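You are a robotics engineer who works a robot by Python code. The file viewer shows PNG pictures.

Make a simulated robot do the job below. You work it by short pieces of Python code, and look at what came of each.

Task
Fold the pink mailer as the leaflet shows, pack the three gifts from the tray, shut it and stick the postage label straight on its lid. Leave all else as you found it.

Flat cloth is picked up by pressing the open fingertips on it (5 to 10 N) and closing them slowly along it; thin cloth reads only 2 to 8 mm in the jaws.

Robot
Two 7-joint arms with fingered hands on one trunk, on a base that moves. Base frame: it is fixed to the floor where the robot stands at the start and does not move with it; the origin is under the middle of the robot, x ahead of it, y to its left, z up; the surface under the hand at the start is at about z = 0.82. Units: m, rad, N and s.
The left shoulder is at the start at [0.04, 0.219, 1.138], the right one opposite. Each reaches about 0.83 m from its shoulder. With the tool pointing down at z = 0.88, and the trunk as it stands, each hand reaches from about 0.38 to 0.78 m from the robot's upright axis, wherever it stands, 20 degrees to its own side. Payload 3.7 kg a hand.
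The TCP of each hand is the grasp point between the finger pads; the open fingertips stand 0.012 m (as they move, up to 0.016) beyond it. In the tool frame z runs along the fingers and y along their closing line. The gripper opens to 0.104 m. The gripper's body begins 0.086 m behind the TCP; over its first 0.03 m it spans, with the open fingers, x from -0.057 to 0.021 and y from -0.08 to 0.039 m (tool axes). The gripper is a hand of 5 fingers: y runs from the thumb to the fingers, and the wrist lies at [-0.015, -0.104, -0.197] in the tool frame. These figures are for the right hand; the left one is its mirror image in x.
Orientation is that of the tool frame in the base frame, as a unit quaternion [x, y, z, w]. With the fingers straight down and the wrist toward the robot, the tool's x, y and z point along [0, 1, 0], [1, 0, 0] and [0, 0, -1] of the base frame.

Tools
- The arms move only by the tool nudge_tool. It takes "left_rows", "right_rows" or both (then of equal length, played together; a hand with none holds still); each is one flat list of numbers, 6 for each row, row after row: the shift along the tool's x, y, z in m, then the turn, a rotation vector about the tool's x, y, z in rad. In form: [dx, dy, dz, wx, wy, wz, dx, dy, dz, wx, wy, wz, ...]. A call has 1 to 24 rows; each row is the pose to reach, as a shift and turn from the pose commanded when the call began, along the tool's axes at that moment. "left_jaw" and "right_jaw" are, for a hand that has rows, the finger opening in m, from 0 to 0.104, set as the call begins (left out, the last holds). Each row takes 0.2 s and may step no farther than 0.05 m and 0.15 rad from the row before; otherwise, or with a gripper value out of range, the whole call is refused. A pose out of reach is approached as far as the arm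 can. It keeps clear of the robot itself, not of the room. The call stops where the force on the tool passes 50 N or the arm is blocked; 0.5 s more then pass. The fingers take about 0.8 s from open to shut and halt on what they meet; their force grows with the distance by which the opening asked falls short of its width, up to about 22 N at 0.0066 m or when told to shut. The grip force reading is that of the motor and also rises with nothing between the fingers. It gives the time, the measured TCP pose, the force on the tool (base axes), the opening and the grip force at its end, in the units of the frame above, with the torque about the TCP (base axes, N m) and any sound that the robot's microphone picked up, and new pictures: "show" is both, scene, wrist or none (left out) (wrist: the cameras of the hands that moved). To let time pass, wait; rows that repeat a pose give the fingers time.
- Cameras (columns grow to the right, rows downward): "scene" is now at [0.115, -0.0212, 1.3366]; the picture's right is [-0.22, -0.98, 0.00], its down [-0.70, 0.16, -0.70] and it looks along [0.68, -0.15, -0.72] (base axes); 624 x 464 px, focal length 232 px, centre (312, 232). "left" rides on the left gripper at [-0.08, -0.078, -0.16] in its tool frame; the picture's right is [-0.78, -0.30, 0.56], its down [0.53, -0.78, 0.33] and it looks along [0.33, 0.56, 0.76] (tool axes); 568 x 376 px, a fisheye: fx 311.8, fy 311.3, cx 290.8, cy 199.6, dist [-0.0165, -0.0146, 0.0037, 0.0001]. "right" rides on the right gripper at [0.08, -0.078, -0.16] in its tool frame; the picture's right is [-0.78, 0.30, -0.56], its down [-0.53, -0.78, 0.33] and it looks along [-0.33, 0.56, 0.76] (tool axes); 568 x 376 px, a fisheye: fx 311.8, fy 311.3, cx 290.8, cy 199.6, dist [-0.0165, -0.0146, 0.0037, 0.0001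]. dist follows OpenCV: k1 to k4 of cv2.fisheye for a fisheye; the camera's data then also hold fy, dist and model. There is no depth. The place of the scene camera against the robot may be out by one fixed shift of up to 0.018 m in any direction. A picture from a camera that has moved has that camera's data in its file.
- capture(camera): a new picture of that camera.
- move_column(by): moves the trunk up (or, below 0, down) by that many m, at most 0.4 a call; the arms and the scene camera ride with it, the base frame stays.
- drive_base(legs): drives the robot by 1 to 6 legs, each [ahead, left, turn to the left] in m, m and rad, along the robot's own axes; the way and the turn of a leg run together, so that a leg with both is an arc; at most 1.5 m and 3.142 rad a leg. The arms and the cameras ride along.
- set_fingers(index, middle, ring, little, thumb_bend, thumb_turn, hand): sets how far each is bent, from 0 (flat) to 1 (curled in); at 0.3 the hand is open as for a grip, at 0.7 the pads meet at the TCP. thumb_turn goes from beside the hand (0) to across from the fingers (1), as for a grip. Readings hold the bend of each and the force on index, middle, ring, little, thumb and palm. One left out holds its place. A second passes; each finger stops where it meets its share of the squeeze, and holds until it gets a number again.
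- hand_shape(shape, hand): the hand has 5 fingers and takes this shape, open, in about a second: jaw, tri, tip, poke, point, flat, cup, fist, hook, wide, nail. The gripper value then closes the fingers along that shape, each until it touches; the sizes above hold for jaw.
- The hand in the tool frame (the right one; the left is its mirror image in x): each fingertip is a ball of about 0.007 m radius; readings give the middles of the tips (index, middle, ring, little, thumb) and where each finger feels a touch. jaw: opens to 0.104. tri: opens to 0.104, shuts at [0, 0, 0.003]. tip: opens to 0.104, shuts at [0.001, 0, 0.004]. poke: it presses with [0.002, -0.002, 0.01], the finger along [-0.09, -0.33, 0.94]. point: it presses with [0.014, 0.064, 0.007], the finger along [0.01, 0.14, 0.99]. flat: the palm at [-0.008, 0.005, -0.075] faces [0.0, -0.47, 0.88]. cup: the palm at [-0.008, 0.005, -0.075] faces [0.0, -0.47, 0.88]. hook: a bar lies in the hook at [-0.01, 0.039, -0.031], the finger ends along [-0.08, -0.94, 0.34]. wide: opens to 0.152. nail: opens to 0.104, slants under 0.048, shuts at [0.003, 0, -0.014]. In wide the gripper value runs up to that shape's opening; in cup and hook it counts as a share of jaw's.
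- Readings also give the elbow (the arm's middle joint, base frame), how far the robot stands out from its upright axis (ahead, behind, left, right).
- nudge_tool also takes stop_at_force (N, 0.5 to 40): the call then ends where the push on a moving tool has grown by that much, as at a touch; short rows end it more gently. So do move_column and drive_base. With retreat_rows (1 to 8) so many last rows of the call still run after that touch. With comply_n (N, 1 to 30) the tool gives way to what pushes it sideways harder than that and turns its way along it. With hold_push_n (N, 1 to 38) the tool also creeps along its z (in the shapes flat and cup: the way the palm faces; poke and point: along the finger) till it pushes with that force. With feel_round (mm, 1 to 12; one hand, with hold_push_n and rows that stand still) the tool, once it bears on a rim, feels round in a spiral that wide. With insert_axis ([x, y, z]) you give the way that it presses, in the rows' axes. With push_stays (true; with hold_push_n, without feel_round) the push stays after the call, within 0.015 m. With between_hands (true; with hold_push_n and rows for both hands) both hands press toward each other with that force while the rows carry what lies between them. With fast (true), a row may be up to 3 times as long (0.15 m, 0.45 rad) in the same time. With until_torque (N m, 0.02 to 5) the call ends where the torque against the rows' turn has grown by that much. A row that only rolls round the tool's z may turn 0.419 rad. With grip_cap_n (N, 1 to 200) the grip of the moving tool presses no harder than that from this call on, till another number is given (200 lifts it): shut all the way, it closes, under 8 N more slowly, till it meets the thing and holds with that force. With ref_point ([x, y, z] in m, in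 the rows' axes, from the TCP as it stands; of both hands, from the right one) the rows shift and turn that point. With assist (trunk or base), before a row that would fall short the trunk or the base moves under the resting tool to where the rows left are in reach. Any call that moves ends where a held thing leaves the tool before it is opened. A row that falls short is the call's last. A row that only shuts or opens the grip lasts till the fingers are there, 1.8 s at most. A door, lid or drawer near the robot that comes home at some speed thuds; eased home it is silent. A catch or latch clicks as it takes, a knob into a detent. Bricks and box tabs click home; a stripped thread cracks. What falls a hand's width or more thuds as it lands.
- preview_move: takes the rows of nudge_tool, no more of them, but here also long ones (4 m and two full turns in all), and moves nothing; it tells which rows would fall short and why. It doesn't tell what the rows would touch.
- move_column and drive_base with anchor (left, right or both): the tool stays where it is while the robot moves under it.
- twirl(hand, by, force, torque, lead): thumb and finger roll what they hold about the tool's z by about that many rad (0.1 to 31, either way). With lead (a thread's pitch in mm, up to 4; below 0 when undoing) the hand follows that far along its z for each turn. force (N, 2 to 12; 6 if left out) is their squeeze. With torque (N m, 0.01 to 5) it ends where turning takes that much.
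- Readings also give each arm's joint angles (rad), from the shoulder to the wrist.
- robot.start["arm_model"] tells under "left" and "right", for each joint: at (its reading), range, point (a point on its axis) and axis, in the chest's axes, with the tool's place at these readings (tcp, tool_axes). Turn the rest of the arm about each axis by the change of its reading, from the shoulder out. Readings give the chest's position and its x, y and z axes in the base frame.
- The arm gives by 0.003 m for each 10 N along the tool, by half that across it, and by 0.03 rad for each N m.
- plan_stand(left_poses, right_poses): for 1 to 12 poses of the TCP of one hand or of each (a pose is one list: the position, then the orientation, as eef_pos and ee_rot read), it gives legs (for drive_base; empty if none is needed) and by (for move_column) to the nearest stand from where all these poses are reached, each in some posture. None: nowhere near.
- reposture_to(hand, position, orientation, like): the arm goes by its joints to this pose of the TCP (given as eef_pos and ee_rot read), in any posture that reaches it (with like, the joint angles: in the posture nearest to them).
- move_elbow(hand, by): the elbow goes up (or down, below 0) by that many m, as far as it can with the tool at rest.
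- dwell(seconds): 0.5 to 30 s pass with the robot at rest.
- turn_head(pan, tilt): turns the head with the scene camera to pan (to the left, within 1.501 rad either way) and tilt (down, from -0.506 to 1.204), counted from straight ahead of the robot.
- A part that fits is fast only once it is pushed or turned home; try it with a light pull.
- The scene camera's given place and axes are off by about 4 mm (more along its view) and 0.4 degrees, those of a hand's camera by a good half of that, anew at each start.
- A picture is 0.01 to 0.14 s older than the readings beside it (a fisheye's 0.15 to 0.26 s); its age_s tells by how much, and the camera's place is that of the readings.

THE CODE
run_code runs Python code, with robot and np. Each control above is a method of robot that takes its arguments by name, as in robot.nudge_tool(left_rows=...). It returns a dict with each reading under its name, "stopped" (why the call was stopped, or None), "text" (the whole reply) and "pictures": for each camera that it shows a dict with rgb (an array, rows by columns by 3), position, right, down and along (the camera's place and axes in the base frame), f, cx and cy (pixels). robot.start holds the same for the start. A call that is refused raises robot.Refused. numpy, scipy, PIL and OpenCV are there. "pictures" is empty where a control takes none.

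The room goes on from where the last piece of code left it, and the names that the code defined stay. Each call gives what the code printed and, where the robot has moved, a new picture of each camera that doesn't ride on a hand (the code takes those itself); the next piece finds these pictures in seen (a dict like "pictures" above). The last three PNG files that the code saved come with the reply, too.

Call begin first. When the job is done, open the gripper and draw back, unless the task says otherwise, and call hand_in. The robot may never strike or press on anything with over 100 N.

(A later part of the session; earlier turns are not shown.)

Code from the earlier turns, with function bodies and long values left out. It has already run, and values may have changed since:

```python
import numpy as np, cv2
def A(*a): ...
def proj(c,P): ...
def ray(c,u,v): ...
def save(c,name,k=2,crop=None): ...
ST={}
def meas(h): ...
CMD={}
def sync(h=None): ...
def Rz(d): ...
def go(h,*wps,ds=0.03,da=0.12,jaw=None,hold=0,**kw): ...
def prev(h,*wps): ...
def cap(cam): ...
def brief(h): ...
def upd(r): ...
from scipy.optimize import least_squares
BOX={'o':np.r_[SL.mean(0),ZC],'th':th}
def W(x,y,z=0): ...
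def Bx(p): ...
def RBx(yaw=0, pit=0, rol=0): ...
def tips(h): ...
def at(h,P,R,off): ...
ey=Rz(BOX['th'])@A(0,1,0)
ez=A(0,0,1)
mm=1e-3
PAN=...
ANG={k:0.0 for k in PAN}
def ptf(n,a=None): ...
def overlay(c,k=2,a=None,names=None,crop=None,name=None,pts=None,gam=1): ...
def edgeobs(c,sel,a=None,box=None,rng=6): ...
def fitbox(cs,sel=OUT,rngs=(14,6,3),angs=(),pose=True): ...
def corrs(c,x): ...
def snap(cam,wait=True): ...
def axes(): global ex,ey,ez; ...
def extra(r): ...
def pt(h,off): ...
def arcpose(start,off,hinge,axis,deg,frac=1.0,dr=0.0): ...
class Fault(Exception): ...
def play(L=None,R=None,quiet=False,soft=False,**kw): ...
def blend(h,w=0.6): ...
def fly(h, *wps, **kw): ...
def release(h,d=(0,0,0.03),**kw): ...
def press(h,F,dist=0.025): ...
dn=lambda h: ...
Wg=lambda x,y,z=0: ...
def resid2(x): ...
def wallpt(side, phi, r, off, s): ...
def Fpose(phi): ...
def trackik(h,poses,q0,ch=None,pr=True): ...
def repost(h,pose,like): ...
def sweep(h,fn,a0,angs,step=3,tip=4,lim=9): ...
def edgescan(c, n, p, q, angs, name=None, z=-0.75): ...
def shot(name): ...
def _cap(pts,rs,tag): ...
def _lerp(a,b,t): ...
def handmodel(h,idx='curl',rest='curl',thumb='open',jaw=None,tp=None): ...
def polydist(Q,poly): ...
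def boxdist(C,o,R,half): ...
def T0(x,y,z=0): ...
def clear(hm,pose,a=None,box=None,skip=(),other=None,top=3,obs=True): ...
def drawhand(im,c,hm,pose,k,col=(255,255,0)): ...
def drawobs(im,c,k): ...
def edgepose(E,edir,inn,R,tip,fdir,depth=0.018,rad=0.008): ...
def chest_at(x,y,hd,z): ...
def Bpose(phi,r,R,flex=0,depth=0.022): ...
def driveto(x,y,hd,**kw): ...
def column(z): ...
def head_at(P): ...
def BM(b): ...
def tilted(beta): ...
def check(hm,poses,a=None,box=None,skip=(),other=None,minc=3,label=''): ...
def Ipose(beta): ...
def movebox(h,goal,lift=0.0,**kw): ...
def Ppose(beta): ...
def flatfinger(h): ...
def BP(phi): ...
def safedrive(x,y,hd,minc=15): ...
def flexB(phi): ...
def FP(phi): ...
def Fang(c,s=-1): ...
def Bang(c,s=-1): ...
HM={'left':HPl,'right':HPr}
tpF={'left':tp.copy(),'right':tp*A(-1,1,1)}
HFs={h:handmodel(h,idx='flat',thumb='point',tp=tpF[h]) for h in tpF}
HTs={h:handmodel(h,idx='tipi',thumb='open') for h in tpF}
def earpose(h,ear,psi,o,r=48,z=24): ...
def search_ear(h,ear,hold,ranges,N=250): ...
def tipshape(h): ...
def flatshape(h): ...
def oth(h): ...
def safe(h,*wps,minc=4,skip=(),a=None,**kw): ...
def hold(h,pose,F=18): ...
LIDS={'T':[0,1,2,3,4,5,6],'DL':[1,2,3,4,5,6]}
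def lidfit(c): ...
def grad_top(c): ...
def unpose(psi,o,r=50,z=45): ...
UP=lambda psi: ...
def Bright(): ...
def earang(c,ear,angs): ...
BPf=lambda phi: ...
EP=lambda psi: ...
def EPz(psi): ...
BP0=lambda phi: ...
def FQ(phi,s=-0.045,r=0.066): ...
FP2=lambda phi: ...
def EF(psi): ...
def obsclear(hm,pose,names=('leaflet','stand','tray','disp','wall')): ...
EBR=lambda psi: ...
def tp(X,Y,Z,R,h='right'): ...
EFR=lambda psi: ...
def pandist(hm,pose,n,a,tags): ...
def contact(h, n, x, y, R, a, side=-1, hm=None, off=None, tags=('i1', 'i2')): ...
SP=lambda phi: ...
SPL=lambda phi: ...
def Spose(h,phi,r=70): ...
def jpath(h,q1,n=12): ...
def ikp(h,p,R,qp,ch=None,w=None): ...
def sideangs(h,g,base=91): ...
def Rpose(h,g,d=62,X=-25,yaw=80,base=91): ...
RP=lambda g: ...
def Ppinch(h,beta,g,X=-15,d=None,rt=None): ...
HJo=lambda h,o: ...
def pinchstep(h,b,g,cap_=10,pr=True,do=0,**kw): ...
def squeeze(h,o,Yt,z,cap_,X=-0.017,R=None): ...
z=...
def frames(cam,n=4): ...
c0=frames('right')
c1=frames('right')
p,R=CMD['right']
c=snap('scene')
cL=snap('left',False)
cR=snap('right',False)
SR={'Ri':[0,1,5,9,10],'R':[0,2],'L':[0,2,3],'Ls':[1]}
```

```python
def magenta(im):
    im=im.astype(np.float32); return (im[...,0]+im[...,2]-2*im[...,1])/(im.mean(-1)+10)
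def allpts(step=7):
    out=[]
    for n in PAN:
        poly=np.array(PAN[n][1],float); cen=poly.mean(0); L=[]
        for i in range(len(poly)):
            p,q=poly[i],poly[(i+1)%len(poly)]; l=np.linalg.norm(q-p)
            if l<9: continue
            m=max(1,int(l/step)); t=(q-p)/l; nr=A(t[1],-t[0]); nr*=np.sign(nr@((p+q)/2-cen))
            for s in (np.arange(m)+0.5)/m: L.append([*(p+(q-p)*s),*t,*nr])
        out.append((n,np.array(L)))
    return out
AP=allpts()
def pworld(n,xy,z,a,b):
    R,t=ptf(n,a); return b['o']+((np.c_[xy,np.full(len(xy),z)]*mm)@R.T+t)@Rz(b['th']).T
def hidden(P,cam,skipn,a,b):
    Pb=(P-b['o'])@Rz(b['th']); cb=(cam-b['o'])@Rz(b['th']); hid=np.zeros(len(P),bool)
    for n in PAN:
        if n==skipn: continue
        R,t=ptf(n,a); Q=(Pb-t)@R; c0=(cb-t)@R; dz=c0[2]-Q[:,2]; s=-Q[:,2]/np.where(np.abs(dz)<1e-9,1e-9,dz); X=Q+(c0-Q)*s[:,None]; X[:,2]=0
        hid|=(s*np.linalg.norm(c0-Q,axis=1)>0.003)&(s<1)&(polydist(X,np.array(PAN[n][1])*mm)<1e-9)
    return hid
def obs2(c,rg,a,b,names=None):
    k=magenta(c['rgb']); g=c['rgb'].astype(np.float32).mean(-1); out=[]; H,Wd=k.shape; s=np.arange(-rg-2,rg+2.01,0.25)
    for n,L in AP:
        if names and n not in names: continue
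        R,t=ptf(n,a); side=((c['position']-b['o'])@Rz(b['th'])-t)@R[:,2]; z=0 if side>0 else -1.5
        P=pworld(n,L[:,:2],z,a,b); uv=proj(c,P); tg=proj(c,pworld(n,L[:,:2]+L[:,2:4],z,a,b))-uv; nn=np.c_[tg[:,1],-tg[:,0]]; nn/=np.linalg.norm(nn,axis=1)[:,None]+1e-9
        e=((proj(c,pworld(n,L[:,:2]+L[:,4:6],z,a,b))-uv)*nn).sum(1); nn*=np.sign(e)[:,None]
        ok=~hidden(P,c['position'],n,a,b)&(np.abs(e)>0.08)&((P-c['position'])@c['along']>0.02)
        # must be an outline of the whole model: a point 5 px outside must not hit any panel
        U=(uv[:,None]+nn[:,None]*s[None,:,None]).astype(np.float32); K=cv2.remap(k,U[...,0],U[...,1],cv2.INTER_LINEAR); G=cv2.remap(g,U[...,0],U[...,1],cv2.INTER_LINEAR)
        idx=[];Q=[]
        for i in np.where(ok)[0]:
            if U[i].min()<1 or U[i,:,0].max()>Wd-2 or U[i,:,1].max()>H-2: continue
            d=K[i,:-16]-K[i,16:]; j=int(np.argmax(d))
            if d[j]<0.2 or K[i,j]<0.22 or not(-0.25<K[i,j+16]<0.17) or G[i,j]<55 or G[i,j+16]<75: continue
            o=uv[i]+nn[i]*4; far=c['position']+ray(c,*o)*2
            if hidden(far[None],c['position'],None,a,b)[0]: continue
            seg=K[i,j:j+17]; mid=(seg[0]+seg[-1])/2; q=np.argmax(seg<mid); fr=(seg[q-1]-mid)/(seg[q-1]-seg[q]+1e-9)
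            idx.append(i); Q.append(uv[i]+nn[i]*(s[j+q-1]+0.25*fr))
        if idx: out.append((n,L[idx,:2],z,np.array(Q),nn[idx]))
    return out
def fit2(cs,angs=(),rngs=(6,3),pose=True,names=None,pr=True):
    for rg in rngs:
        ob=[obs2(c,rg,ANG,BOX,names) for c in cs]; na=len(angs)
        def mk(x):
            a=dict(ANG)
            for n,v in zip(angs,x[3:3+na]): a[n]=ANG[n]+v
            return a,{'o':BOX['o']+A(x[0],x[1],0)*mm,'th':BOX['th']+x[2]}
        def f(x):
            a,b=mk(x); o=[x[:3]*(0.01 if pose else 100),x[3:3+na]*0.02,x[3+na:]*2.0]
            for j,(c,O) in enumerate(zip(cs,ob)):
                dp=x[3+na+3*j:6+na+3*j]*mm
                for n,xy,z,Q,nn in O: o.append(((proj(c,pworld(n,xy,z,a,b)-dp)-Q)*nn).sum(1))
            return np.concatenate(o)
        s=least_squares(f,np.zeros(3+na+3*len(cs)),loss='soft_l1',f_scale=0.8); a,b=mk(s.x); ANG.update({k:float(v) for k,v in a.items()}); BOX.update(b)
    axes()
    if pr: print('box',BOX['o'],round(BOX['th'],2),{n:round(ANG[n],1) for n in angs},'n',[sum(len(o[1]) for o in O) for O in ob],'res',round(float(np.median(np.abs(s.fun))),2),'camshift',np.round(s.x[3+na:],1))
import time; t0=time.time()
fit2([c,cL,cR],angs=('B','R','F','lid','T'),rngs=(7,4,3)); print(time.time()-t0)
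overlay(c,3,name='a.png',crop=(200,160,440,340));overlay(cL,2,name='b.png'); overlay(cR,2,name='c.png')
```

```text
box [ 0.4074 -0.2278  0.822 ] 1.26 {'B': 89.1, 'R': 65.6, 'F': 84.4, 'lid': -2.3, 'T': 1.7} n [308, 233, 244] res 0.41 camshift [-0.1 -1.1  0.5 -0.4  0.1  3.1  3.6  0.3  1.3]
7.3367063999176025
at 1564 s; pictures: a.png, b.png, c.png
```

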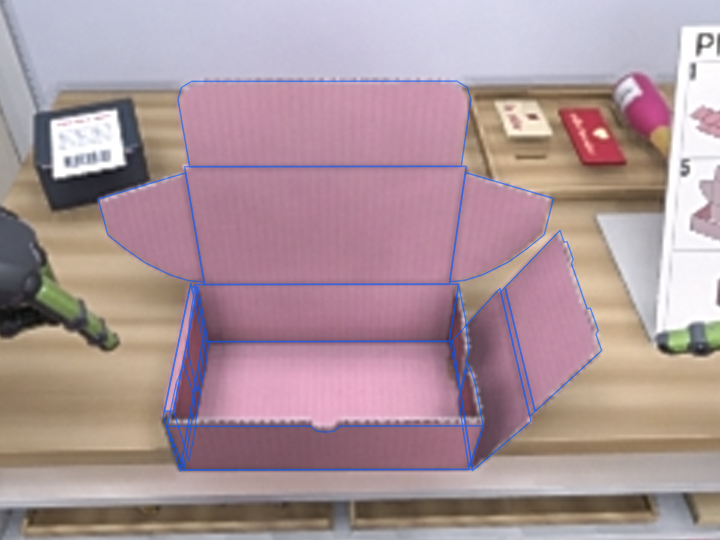

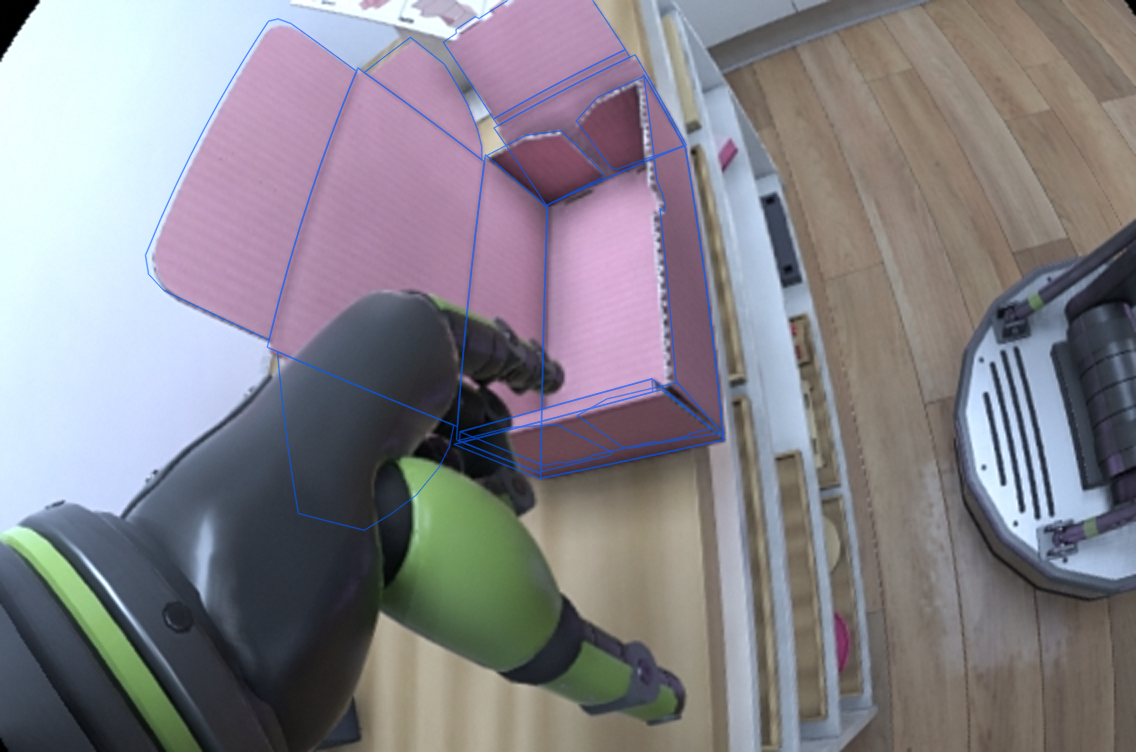

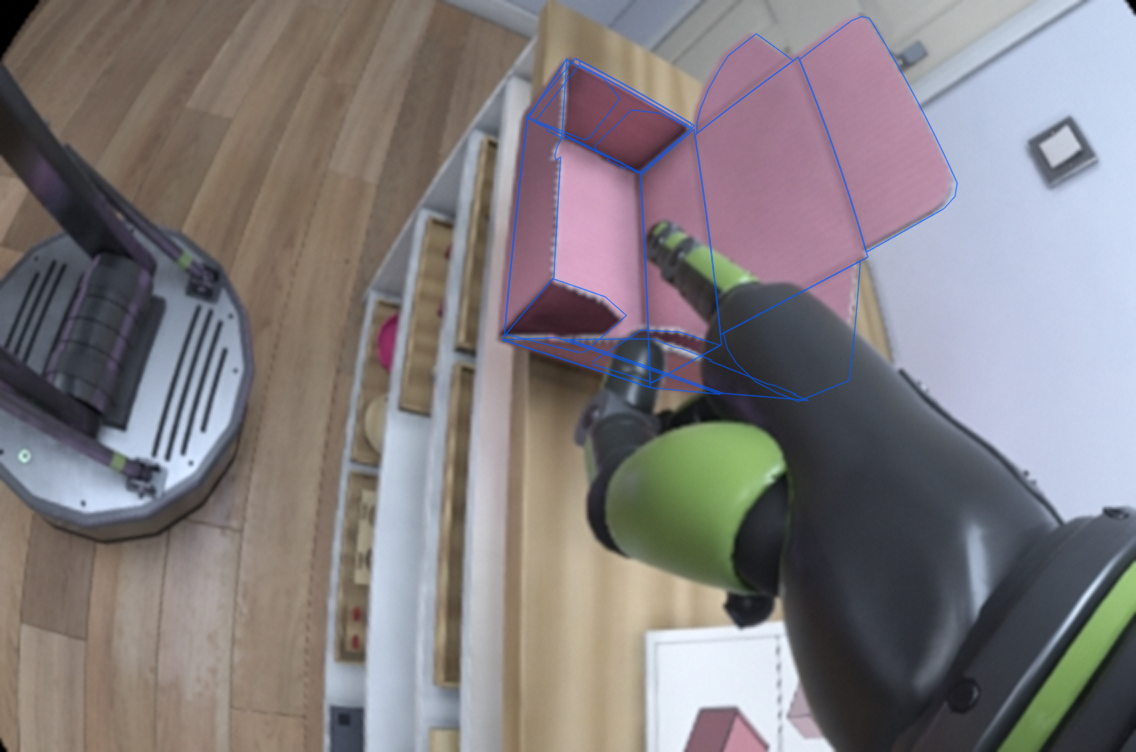

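```python
ANG.update({'F':88.5,'B':88,'lid':-1,'T':0}); BOX['o'][0]=0.4065
holdL=(W(-0.012,0.036,0.009),RBx(-80))
print(clear(HTs['left'],holdL,top=5))
hold('left',holdL,20)
def RPb(b): return Rpose('right',0,base=b,yaw=np.interp(b,[58,90],[68,80]))[0]
RPr=lambda g: Rpose('right',g,base=90)[0]
for b in (57,75,90): 
    a=sideangs('right',0,b); print(b,clear(HFs['right'],RPb(b),a,skip=[('i2','Ri')],other=oth('right')),obsclear(HFs['right'],RPb(b)))
for g in (45,90,120):
    pose,a=Rpose('right',g,base=90); print(g,clear(HFs['right'],pose,a,skip=[('i2','Ri')],other=oth('right')),clear(HTs['left'],meas('left'),a,skip=[('i','base'),('t','base'),('i','table'),('t','table')],top=3))
p0=RPb(57)
r=prev('right',(p0[0]-ey*0.02+ez*0.01,p0[1]),p0,RPb(90),RPr(45),RPr(90),RPr(120))
safe('right',(p0[0]-ey*0.03+ez*0.01,p0[1]),p0,minc=5)
sweep('right',RPb,57,[75,90],step=3,tip=0,lim=6)
sweep('right',RPr,0,[25,50,75],step=4,tip=0,lim=6)
c=snap('scene'); cL=snap('left',False); cR=snap('right',False); a=sideangs('right',75,90)
overlay(c,3,a=a,name='a.png',crop=(200,160,440,340)); overlay(cL,2,a=a,name='b.png'); overlay(cR,2,a=a,name='c.png')
```

```text
[(-1.2, 't3', 'base'), (0.8, 't3', 'table'), (12.2, 't3', 'Li'), (16.4, 't3', 'FL'), (20.7, 't3', 'L')]
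L p=[ 0.3937 -0.1924  0.8315] err=[-0.4 -0.9 10.4] ang=0.002 F=[0.8, -0.1, 1.3] T=[-0.03, -0.01, 0.0] open=0.0917 ff=[0.8, 0.1, 0.0, 0.0, 0.5, 0.0]
  >> ['left: [[-0.0002, 0.0591, 0.008], -, -, -, [0.0009, -0.0597, 0.0096]]', 'stopped in row 10 (left hand): FORCEhe tool got']
L p=[ 0.3946 -0.1945  0.8304] err=[ 0.9 -2.1 -1.1] ang=0.013 F=[-1.1, 0.8, 19.0] T=[0.04, 0.05, 0.16] open=0.0906 ff=[9.7, 0.0, 0.0, 0.0, 9.1, 0.1] meanF=[-1.22, 1.2, 17.02]
  >> ['left: [[-0.0021, 0.0585, 0.0079], -, -, -, [-0.0033, -0.0658, 0.0071]]']
57 [(5.7, 'i1', 'Ri'), (54.5, 'i2', 'Rs'), (61.4, 'i2', 'R')] (117.3, 'leaflet')
75 [(9.3, 'i1', 'Ri'), (54.5, 'i2', 'Rs'), (61.4, 'i2', 'R')] (127.5, 'leaflet')
90 [(11.6, 'i1', 'Ri'), (54.5, 'i2', 'Rs'), (61.4, 'i2', 'R')] (135.8, 'leaflet')
45 [(13.4, 'i1', 'Ri'), (54.7, 'i2', 'Rs'), (55.6, 'l0', 'DR')] [(14.7, 't3', 'Li'), (18.8, 't3', 'FL'), (23.2, 't3', 'L')]
90 [(12.4, 'i1', 'Ri'), (39.3, 'i2', 'F'), (43.3, 't3', 'Rs')] [(14.7, 't3', 'Li'), (18.8, 't3', 'FL'), (23.2, 't3', 'L')]
120 [(10.1, 'i1', 'Ri'), (23.6, 't3', 'Rs'), (29.6, 't3', 'R')] [(14.7, 't3', 'Li'), (18.8, 't3', 'FL'), (23.2, 't3', 'L')]
every row is in reach
right fingertips at the last pose, as now bent (base frame): [[0.383, -0.287, 0.884], [0.397, -0.341, 0.981], [0.412, -0.341, 0.987], [0.423, -0.339, 0.989], [0.377, -0.324, 0.933]]
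75 F [-0.08  0.02 -0.03] |F| 0.09 ff [0.2, 0.1, 0.1, 0.0, 0.1, 0.1] tip [-0.0252 -0.1715  0.1448] other [10.0, 0.0, 0.0, 0.0, 10.8, 0.1]
90 F [ 0.02 -0.15  0.07] |F| 0.17 ff [0.4, 0.0, 0.0, 0.0, 0.0, 0.1] tip [-0.0247 -0.1341  0.1512] other [10.3, 0.0, 0.0, 0.0, 10.3, 0.0]
25 F [ 0.23 -1.21  0.25] |F| 1.25 ff [1.0, 0.0, 0.0, 0.0, 0.0, 0.1] tip [-0.026  -0.1064  0.1477] other [10.2, 0.0, 0.0, 0.0, 10.5, 0.0]
R p=[ 0.3803 -0.4069  0.9581] err=[0.6 1.  1.2] ang=0.006 F=[0.3, -1.0, 2.0] T=[0.14, 0.03, 0.0] open=0.0501 ff=[1.4, 0.0, 0.0, 0.0, 0.1, 0.0] meanF=[0.05, -1.0, 0.81]
  >> ['left: [[-0.003, 0.061, 0.0079], -, -, -, [-0.0031, -0.0658, 0.0065]]', 'right: [[0.0207, 0.1083, -0.0309], -, -, -, -]', 'heard: click, click']
50 F [ 0.03 -1.    0.81] |F| 1.29 ff [1.4, 0.0, 0.0, 0.0, 0.1, 0.0] tip [-0.0277 -0.0719  0.1419] other [9.8, 0.0, 0.0, 0.0, 10.9, 0.0]
75 F [ 0.21 -0.37  1.12] |F| 1.2 ff [1.0, 0.0, 0.0, 0.0, 0.0, 0.1] tip [-0.0302 -0.0599  0.1155] other [9.8, 0.0, 0.0, 0.1, 11.2, 0.0]
at 1593 s; pictures: scene, a.png, b.png, c.png
```

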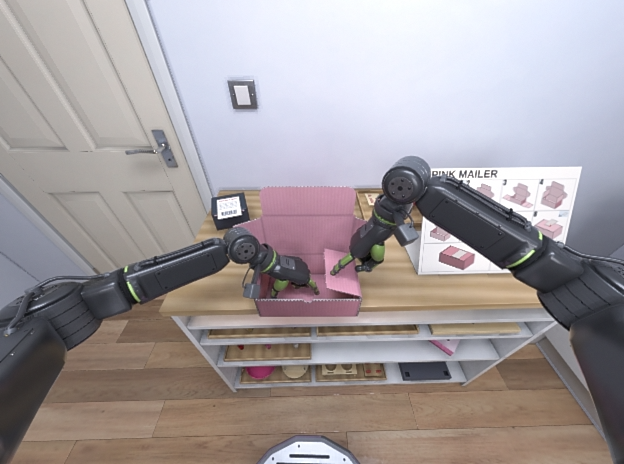

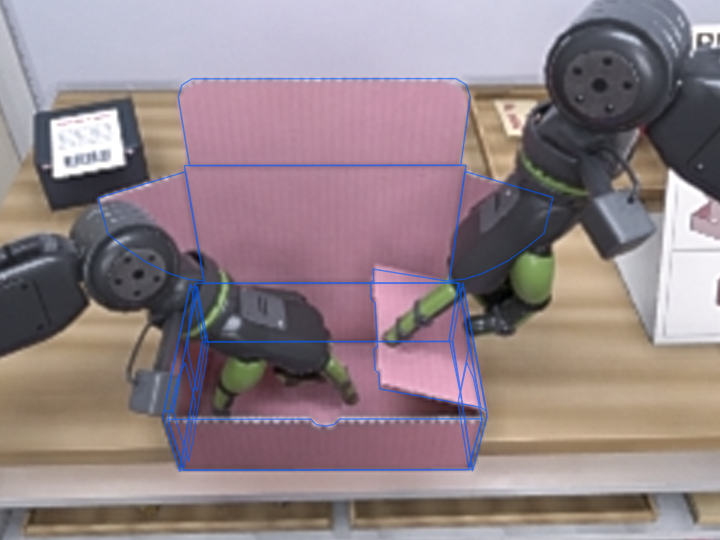

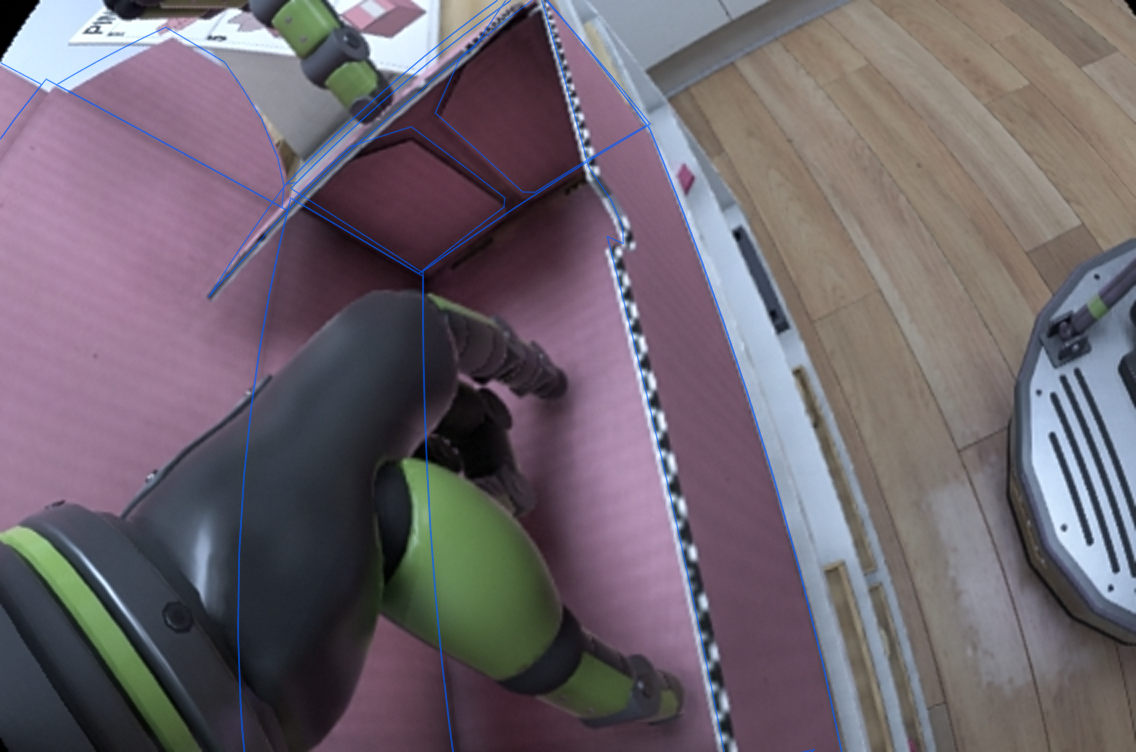

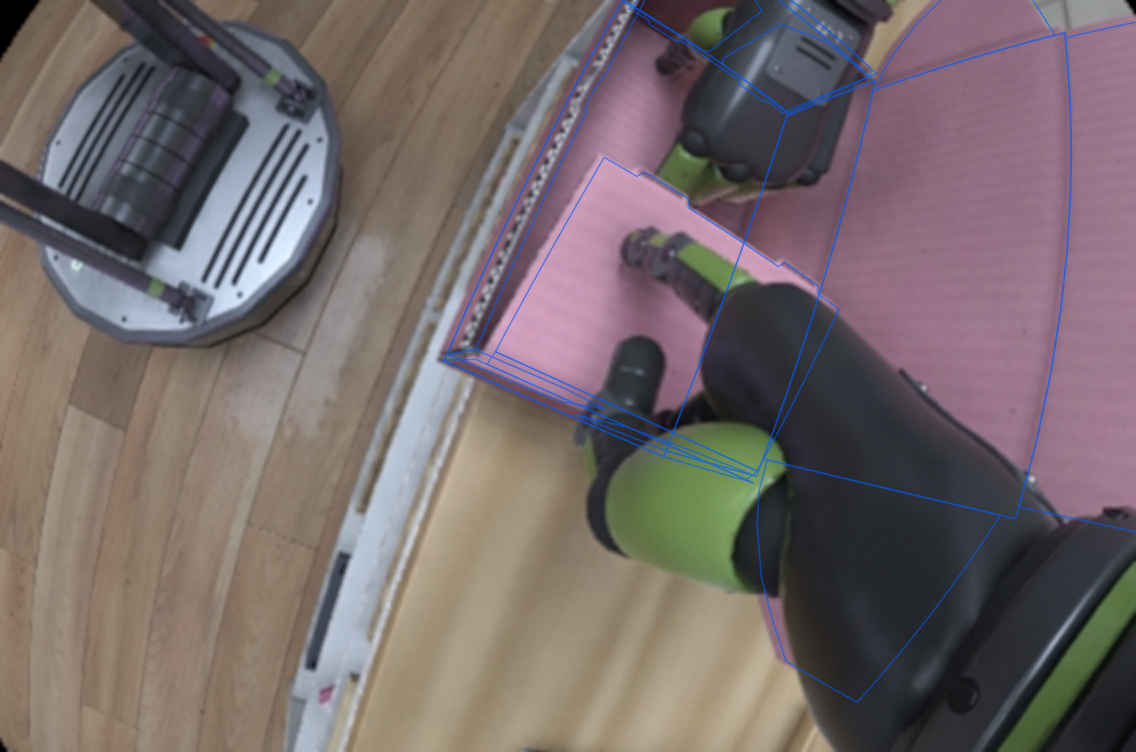

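```python
sweep('right',RPr,75,[95,108,118],step=3,tip=0,lim=6)
cL=snap('left'); overlay(cL,2,a=sideangs('right',118,90),name='a.png')
sweep('right',RPr,118,[100],step=4,tip=0,lim=6)
off=tpF['right'][0]
go('right',at(None,W(-0.025,-0.060,0.115),RBx(80,-35),off),at(None,W(-0.03,-0.075,0.15),RBx(80,-25),off),at(None,W(-0.04,-0.10,0.185),RBx(80,-10),off),ds=0.012,quiet=True)
upd(robot.hand_shape(shape='jaw',hand='right')); go('right',CMD['right'],jaw=0.092,hold=3,quiet=True); HM['right']=HJo('right',0.092)
ANG['R']=68; ANG['Rs']=54; ANG['Ri']=35
c=snap('scene'); cL=snap('left',False); cR=snap('right',False)
fit2([c,cR],angs=('R','Ri','B'),rngs=(7,4))
overlay(c,3,name='b.png',crop=(200,160,440,340)); overlay(cR,2,name='c.png')
```

```text
95 F [0.04 0.09 1.2 ] |F| 1.2 ff [1.4, 0.0, 0.0, 0.0, 0.0, 0.0] tip [-0.0329 -0.0599  0.0906] other [9.1, 0.1, 0.0, 0.1, 11.4, 0.1]
108 F [ 0.06 -0.08  1.23] |F| 1.23 ff [0.9, 0.0, 0.0, 0.0, 0.1, 0.1] tip [-0.033  -0.056   0.0758] other [10.1, 0.0, 0.0, 0.0, 10.4, 0.0]
118 F [-0.07  0.57  1.09] |F| 1.23 ff [0.8, 0.0, 0.0, 0.0, 0.0, 0.0] tip [-0.0284 -0.0554  0.065 ] other [10.2, 0.0, 0.0, 0.0, 10.5, 0.0]
100 F [-0.18 -0.08  0.22] |F| 0.3 ff [0.6, 0.1, 0.0, 0.0, 0.0, 0.0] tip [-0.034  -0.0504  0.0875] other [10.2, 0.1, 0.0, 0.0, 10.3, 0.0]
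box [ 0.406  -0.2286  0.822 ] 1.41 {'R': 68.8, 'Ri': 5.4, 'B': 88.7} n [262, 208] res 0.39 camshift [-1.7 -1.3  0.6  1.7  1.3 -0.5]
at 1613 s; pictures: scene, a.png, b.png, c.png
```

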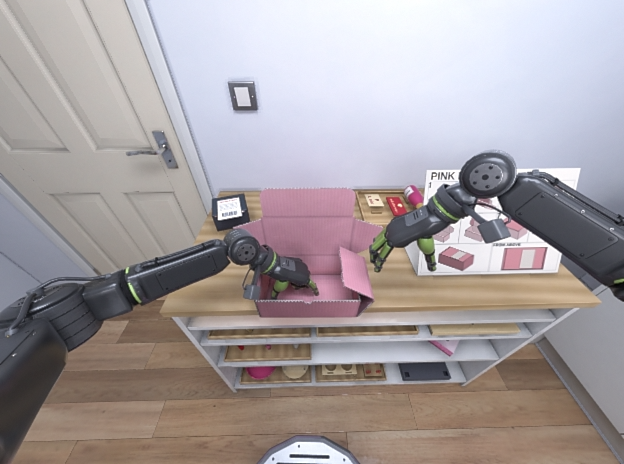

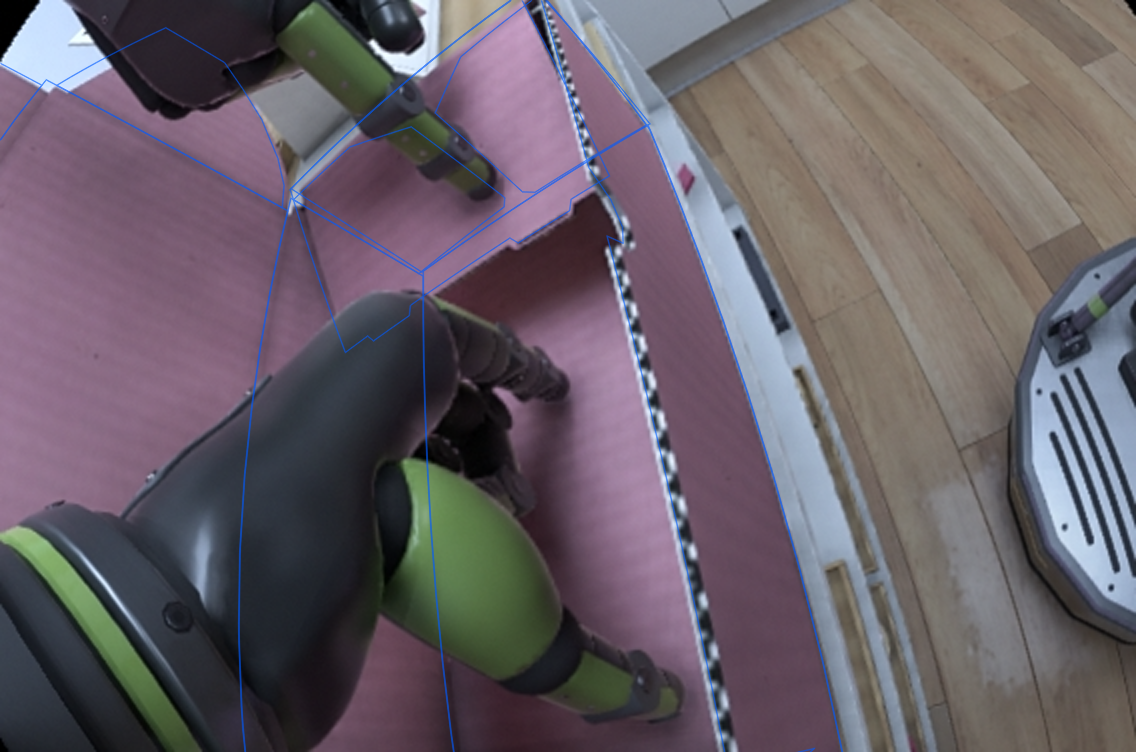

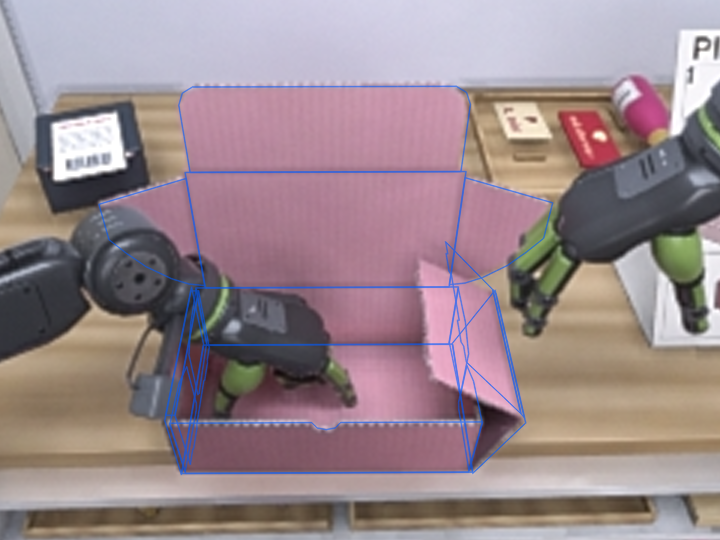

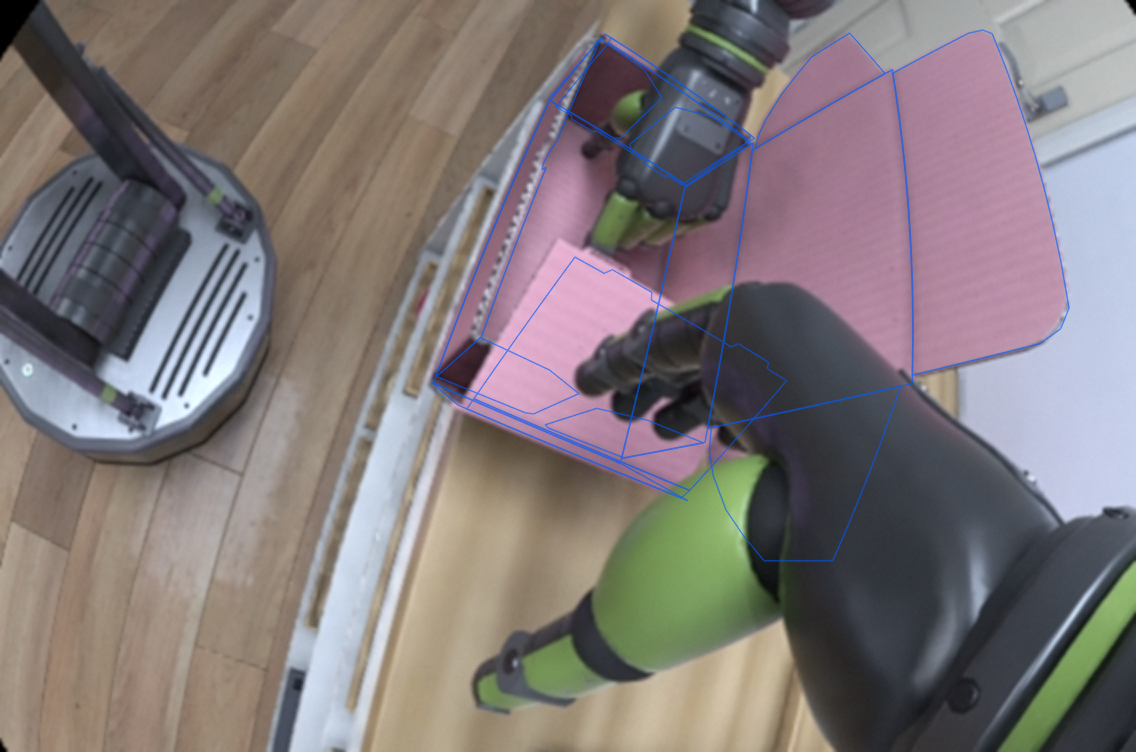

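```python
ANG['Ri']=35
pose,o,a=Ppinch('right',68,88)
pre=(pose[0]-pose[1][:,2]*0.05,pose[1])
print([obsclear(HM['right'],w) for w in (pre,pose)])
safe('right',(W(-0.03,-0.20,0.16),RBx(88,20)),pre,pose,minc=5,ds=0.02)
def pinchstep(h,b,g,cap_=10,pr=True,do=0,**kw):
    pose,o,a=Ppinch(h,b,g,**kw)
    for k in range(3):
        r=go(h,pose,ds=0.005,da=0.06,jaw=max(o+do,0),hold=2,quiet=True,grip_cap_n=cap_,soft=True)
        if not r['stopped'] or 'left the tool' not in r['text']: break
    F=np.array(ST[h+'_contact_force'])@Rz(BOX['th'])
    if pr: print(b,g,'o',round(o,4),'->',ST[h+'_opening'],'F',np.round(F,1),'ff',ST[h+'_finger forces'],'Y',np.round([Bx(t)[1] for t in tips(h)],4)[[0,1,4]],[e for e in extra(r) if not e.startswith(('left:','right:'))])
    if np.linalg.norm(F)>9 or r['stopped']: raise Fault('force')
    return a
for b,g in [(68,88),(78,90),(85,95),(87,105),(87,120),(88,128),(88,136),(88,144),(88.5,152)]: a=pinchstep('right',b,g)
c=snap('scene'); cL=snap('left',False); cR=snap('right',False)
overlay(cR,2,a=a,name='b.png'); overlay(cL,4,a=a,name='c.png',crop=(90,20,330,180),gam=0.7)
```

```text
[(96.7, 'leaflet'), (79.3, 'leaflet')]
68 88 o 0.0668 -> 0.0661 F [-0.2 -0.2  0.1] ff [0.1, 0.1, 0.1, 0.1, 0.1, 0.0] Y [-0.1011 -0.1008 -0.1565] []
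78 90 o 0.0662 -> 0.0661 F [ 0.8 -0.1  0.6] ff [0.0, 0.2, 0.0, 0.0, 0.1, 0.0] Y [-0.0795 -0.0807 -0.1451] []
85 95 o 0.0646 -> 0.0643 F [-0.1 -0.7  1. ] ff [0.0, 0.6, 0.0, 0.0, 0.0, 0.0] Y [-0.0647 -0.066  -0.1381] []
87 105 o 0.061 -> 0.0483 F [ 0.2 -1.2  1.7] ff [0.0, 0.9, 0.0, 0.0, 1.2, 0.0] Y [-0.0701 -0.0688 -0.1294] []
87 120 o 0.0547 -> 0.0553 F [ 1.  -0.2  0.3] ff [0.2, 1.0, 0.0, 0.0, 0.0, 0.0] Y [-0.0686 -0.0677 -0.138 ] []
88 128 o 0.0509 -> 0.0507 F [0.3 0.5 1.5] ff [0.0, 1.2, 0.1, 0.0, 0.1, 0.1] Y [-0.0684 -0.0686 -0.1329] []
88 136 o 0.0463 -> 0.0474 F [ 0.4 -0.3  2.8] ff [0.5, 1.2, 0.0, 0.0, 0.1, 0.0] Y [-0.0732 -0.072  -0.1351] []
88 144 o 0.041 -> 0.0352 F [ 0.1 -0.   1.8] ff [1.3, 0.5, 0.0, 0.0, 1.6, 0.0] Y [-0.0797 -0.079  -0.1292] []
88.5 152 o 0.0349 -> 0.0349 F [-0.6  1.   2. ] ff [1.5, 0.2, 0.0, 0.0, 0.6, 0.1] Y [-0.0838 -0.0821 -0.1317] []
at 1635 s; pictures: scene, b.png, c.png
```

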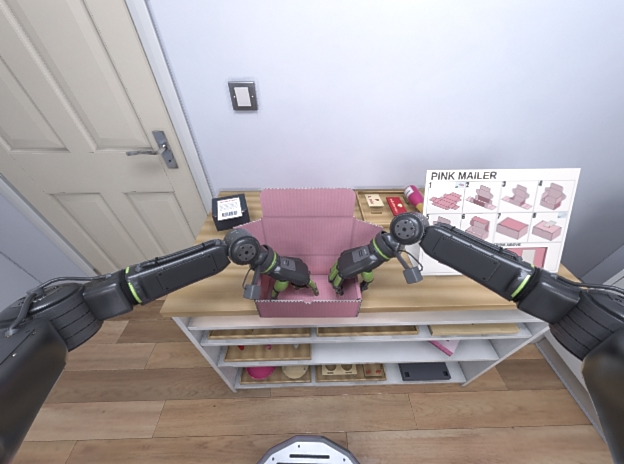

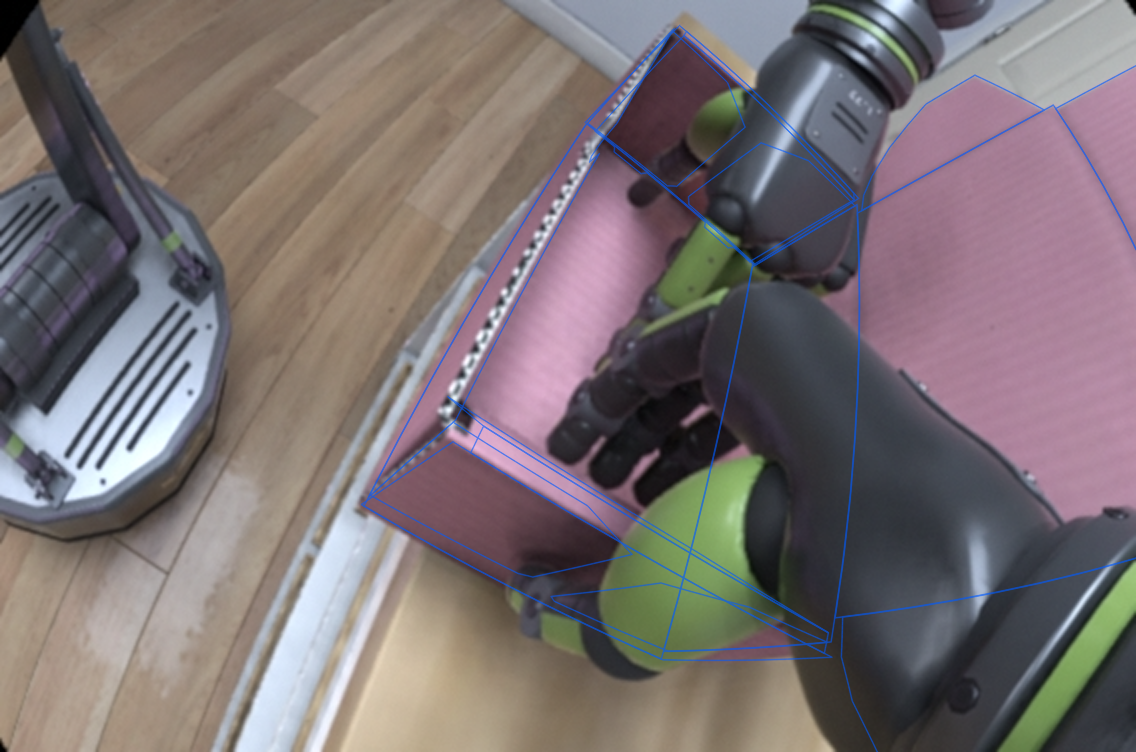

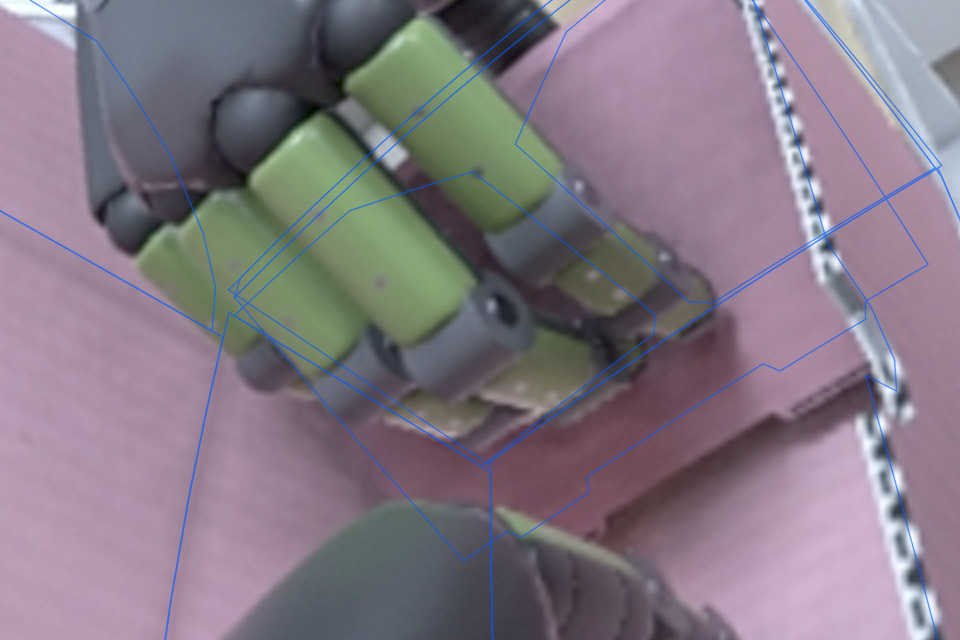

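```python
pinchstep('right',89,158)
for z in (0.036,0.030,0.025):
    r=go('right',(W(-0.017,-0.1105,z),RBx(90)),ds=0.003,hold=2,jaw=0.031,quiet=True,soft=True); print(ST['right_opening'],ST['right_contact_force'],ST['right_finger forces'])
z=0.025
for o in (0.027,0.023,0.019,0.015):
    z+=0.001; r=squeeze('right',o,0.1315,z,16)
    if ST['right_opening']>o+0.005: break
cL=snap('left'); overlay(cL,4,names=[],name='c.png',crop=(90,20,330,180),gam=0.7)
```

```text
89 158 o 0.03 -> 0.0286 F [ 0.3 -2.1 -0.2] ff [1.7, 0.1, 0.1, 0.0, 4.2, 0.1] Y [-0.0905 -0.0895 -0.1303] []
0.0315 [0.1, 0.6, 0.5] [0.9, 0.5, 0.0, 0.0, 0.7, 0.0]
0.0306 [-0.5, -0.4, 1.5] [0.8, 0.2, 0.0, 0.1, 1.4, 0.0]
0.0324 [-0.2, 0.5, 0.9] [1.1, 0.2, 0.0, 0.0, 0.6, 0.1]
o 0.027 -> 0.0288 F [-0.6  0.7  0. ] ff [0.0, 0.0, 0.8, 0.0, 0.9, 0.0] Y [-0.0888 -0.0906 -0.1322] []
o 0.023 -> 0.0247 F [ 0.1  1.7 -0.8] ff [3.4, 1.9, 0.7, 0.0, 4.4, 0.1] Y [-0.0929 -0.0915 -0.13  ] []
o 0.019 -> 0.0205 F [-0.2  1.9 -2.2] ff [5.0, 2.5, 0.9, 0.1, 6.9, 0.1] Y [-0.0955 -0.0947 -0.1305] []
o 0.015 -> 0.0183 F [-0.2  1.8 -3.8] ff [5.8, 3.1, 1.4, 0.4, 8.7, 0.1] Y [-0.0981 -0.0973 -0.1294] []
at 1651 s; pictures: scene, c.png
```

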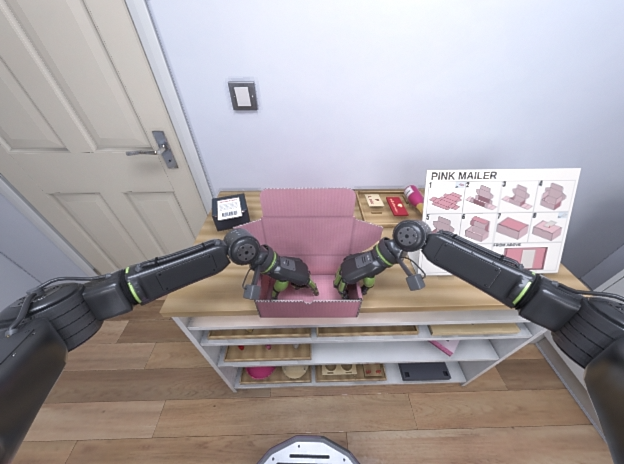

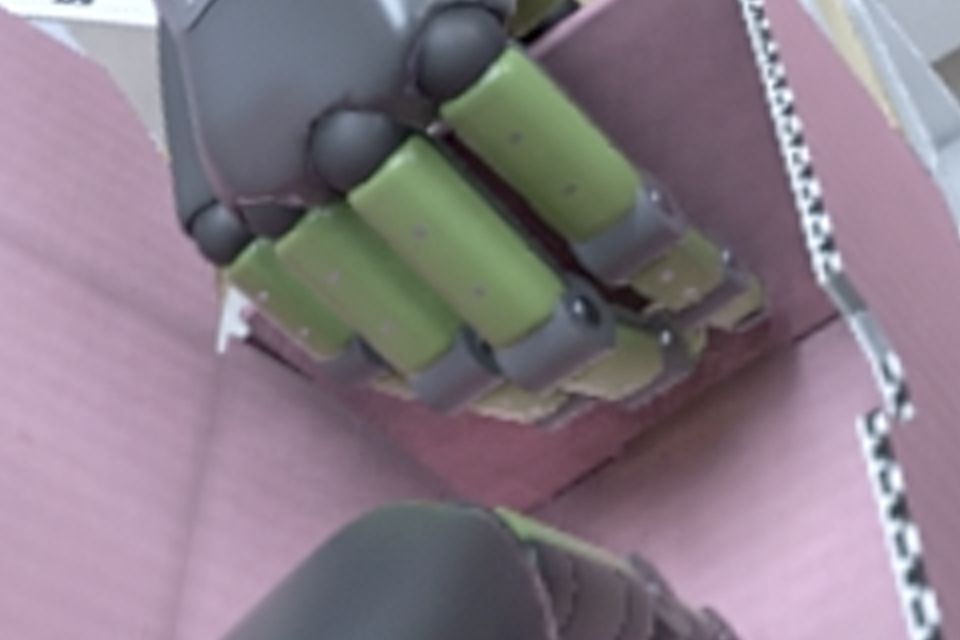

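```python
def rep(h,r,tag=''):
    print(tag,'open',ST[h+'_opening'],'F',np.round(np.array(ST[h+'_contact_force'])@Rz(BOX['th']),1),'ff',ST[h+'_finger forces'],'Y',np.round([Bx(t)[1] for t in tips(h)],4)[[0,1,4]],[e for e in extra(r) if not e.startswith(('left:','right:'))])
for o in (0.012,0.009,0.006,0.003,0.0):
    oo=ST['right_opening']
    r=go('right',(W(-0.017,-(0.1305-(0.015+max(oo-0.003,0.006))/2),z),RBx(90)),ds=0.004,hold=5,jaw=o,quiet=True,soft=True,grip_cap_n=19); rep('right',r,o)
    if 'click' in r['text']: break
Yc=Bx(meas('right')[0])[1]; print(Yc)
for dz in (0.002,0.004,0.006,0.008):
    r=go('right',(W(-0.017,Yc,z-dz),RBx(90)),ds=0.002,hold=3,quiet=True,soft=True); rep('right',r,dz)
    if 'click' in r['text'] or ST['right_contact_force'][2]>13: break
cL=frames('left',3); overlay(cL,4,names=[],name='c.png',crop=(90,20,330,180),gam=0.7)
```

```text
0.012 open 0.0145 F [-0.9 -2.4 -3.1] ff [2.6, 1.1, 0.5, 0.0, 6.5, 0.1] Y [-0.1025 -0.1021 -0.1312] []
0.009 open 0.0122 F [ 0.2  0.4 -2.6] ff [4.2, 1.7, 1.0, 1.0, 8.4, 0.1] Y [-0.1028 -0.1027 -0.1299] []
0.006 open 0.009 F [-0.5 -3.4 -2.6] ff [2.8, 0.7, 0.3, 1.3, 7.7, 0.0] Y [-0.1089 -0.1078 -0.1302] []
0.003 open 0.0067 F [-0.1 -0.2 -3.5] ff [5.5, 2.3, 1.5, 1.8, 11.6, 0.0] Y [-0.1097 -0.1092 -0.1292] []
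0.0 open 0.0058 F [-0.8 -1.1 -3.4] ff [8.0, 4.1, 1.7, 2.3, 17.2, 0.1] Y [-0.1106 -0.1097 -0.1292] []
-0.11927708308673686
0.002 open 0.0058 F [ 1.  -1.5  1.1] ff [7.5, 4.4, 1.3, 3.2, 18.4, 0.0] Y [-0.1104 -0.1099 -0.1288] []
0.004 open 0.0059 F [ 1.2 -1.3  3.2] ff [7.7, 4.5, 1.3, 3.1, 18.8, 0.0] Y [-0.1104 -0.1099 -0.1288] []
R p=[ 0.3909 -0.3479  0.8497] err=[-1.1  0.4  4.7] ang=0.004 F=[1.2, -2.5, 6.5] T=[-0.08, 0.02, 0.15] open=0.0064 ff=[7.9, 4.6, 1.0, 3.2, 19.1, 0.0] meanF=[1.59, -2.72, 6.77]
  >> ['left: [[-0.0032, 0.0594, 0.0089], -, -, -, [-0.0025, -0.0651, 0.0071]]', 'right: [[0.0079, 0.0044, 0.0026], [-0.0104, 0.0047, 0.0032], [-0.0274, 0.0045, 0.0008], [-0.0422, 0.0037, -0.0116], [0.0, -0.0054, 0.0018]]', 'heard: click, click']
0.006 open 0.0064 F [ 1.1 -2.5  6.5] ff [7.9, 4.6, 1.0, 3.2, 19.1, 0.0] Y [-0.1104 -0.1098 -0.1288] ['heard: click, click']
at 1668 s; pictures: scene, c.png
```

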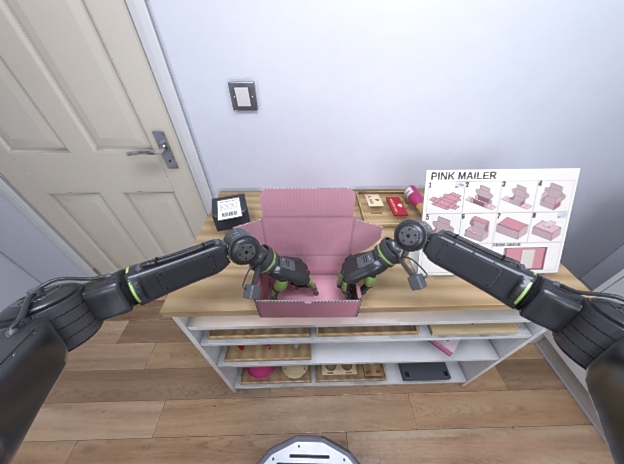

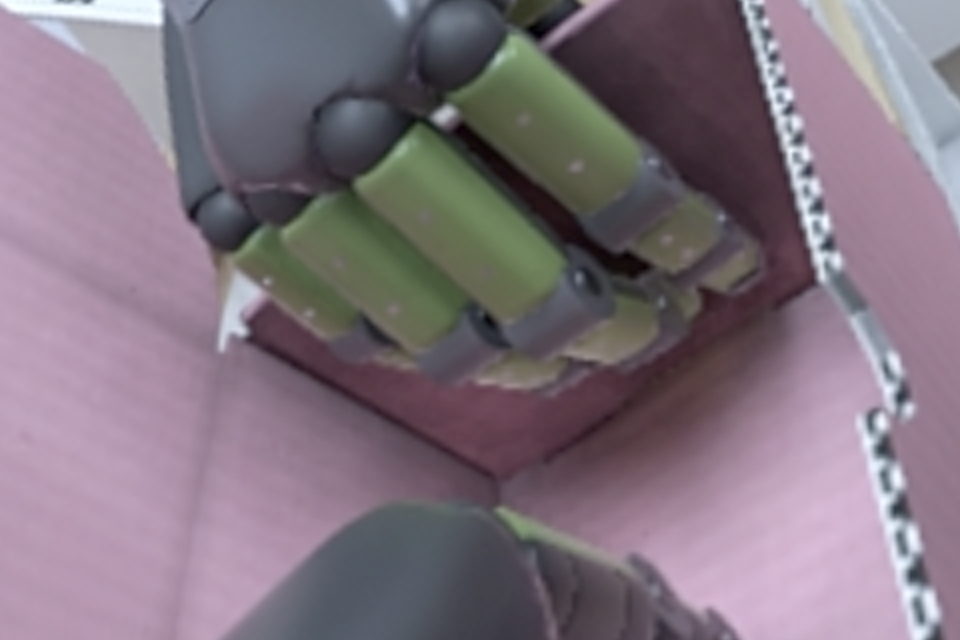

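```python
for dz in (0.009,0.012):
    r=go('right',(W(-0.017,Yc,z-dz),RBx(90)),ds=0.002,hold=3,quiet=True,soft=True); rep('right',r,dz); print(Bx(meas('right')[0]))
c1=frames('left',3)
sync('right'); r=go('right',CMD['right'],jaw=0.04,hold=4,quiet=True,soft=True); rep('right',r); sync('right')
ANG.update({'R':90,'Rs':90,'Ri':90}); HM['right']=HJo('right',0.04)
safe('right',(W(-0.017,-0.120,0.11),RBx(90)),minc=1)
safe('right',(W(-0.08,-0.17,0.17),RBx(70,-10)),minc=5)
c2=frames('left',3)
save(np.vstack([overlay(c,8,names=[],crop=(190,75,310,150),gam=0.7) for c in (c1,c2)]),'c.png',1)
```

```text
0.009 open 0.0063 F [-0.2 -3.5 12.7] ff [8.1, 4.3, 1.5, 2.3, 20.1, 0.0] Y [-0.11   -0.1098 -0.1287] []
[-0.018  -0.1188  0.0272]
0.012 open 0.0063 F [ 0.1 -3.1 16.4] ff [9.7, 5.1, 1.2, 2.1, 21.5, 0.0] Y [-0.1091 -0.1089 -0.1278] []
[-0.0169 -0.1179  0.0256]
R p=[ 0.3922 -0.348   0.8497] err=[ 0.1 -1.1  2.1] ang=0.003 F=[0.0, 0.5, 0.0] T=[0.03, 0.0, 0.01] open=0.0390 ff=[0.0, 0.0, 0.0, 0.1, 0.1, 0.0] meanF=[-0.3, -0.32, 0.16]
  >> ['left: [[-0.0027, 0.058, 0.0092], -, -, -, [-0.0032, -0.0651, 0.0072]]', 'heard: click, click, click, click']
 open 0.039 F [0.  0.5 0. ] ff [0.0, 0.0, 0.0, 0.1, 0.1, 0.0] Y [-0.0918 -0.0926 -0.1472] ['heard: click, click, click, click']
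at 1683 s; pictures: scene, c.png
```

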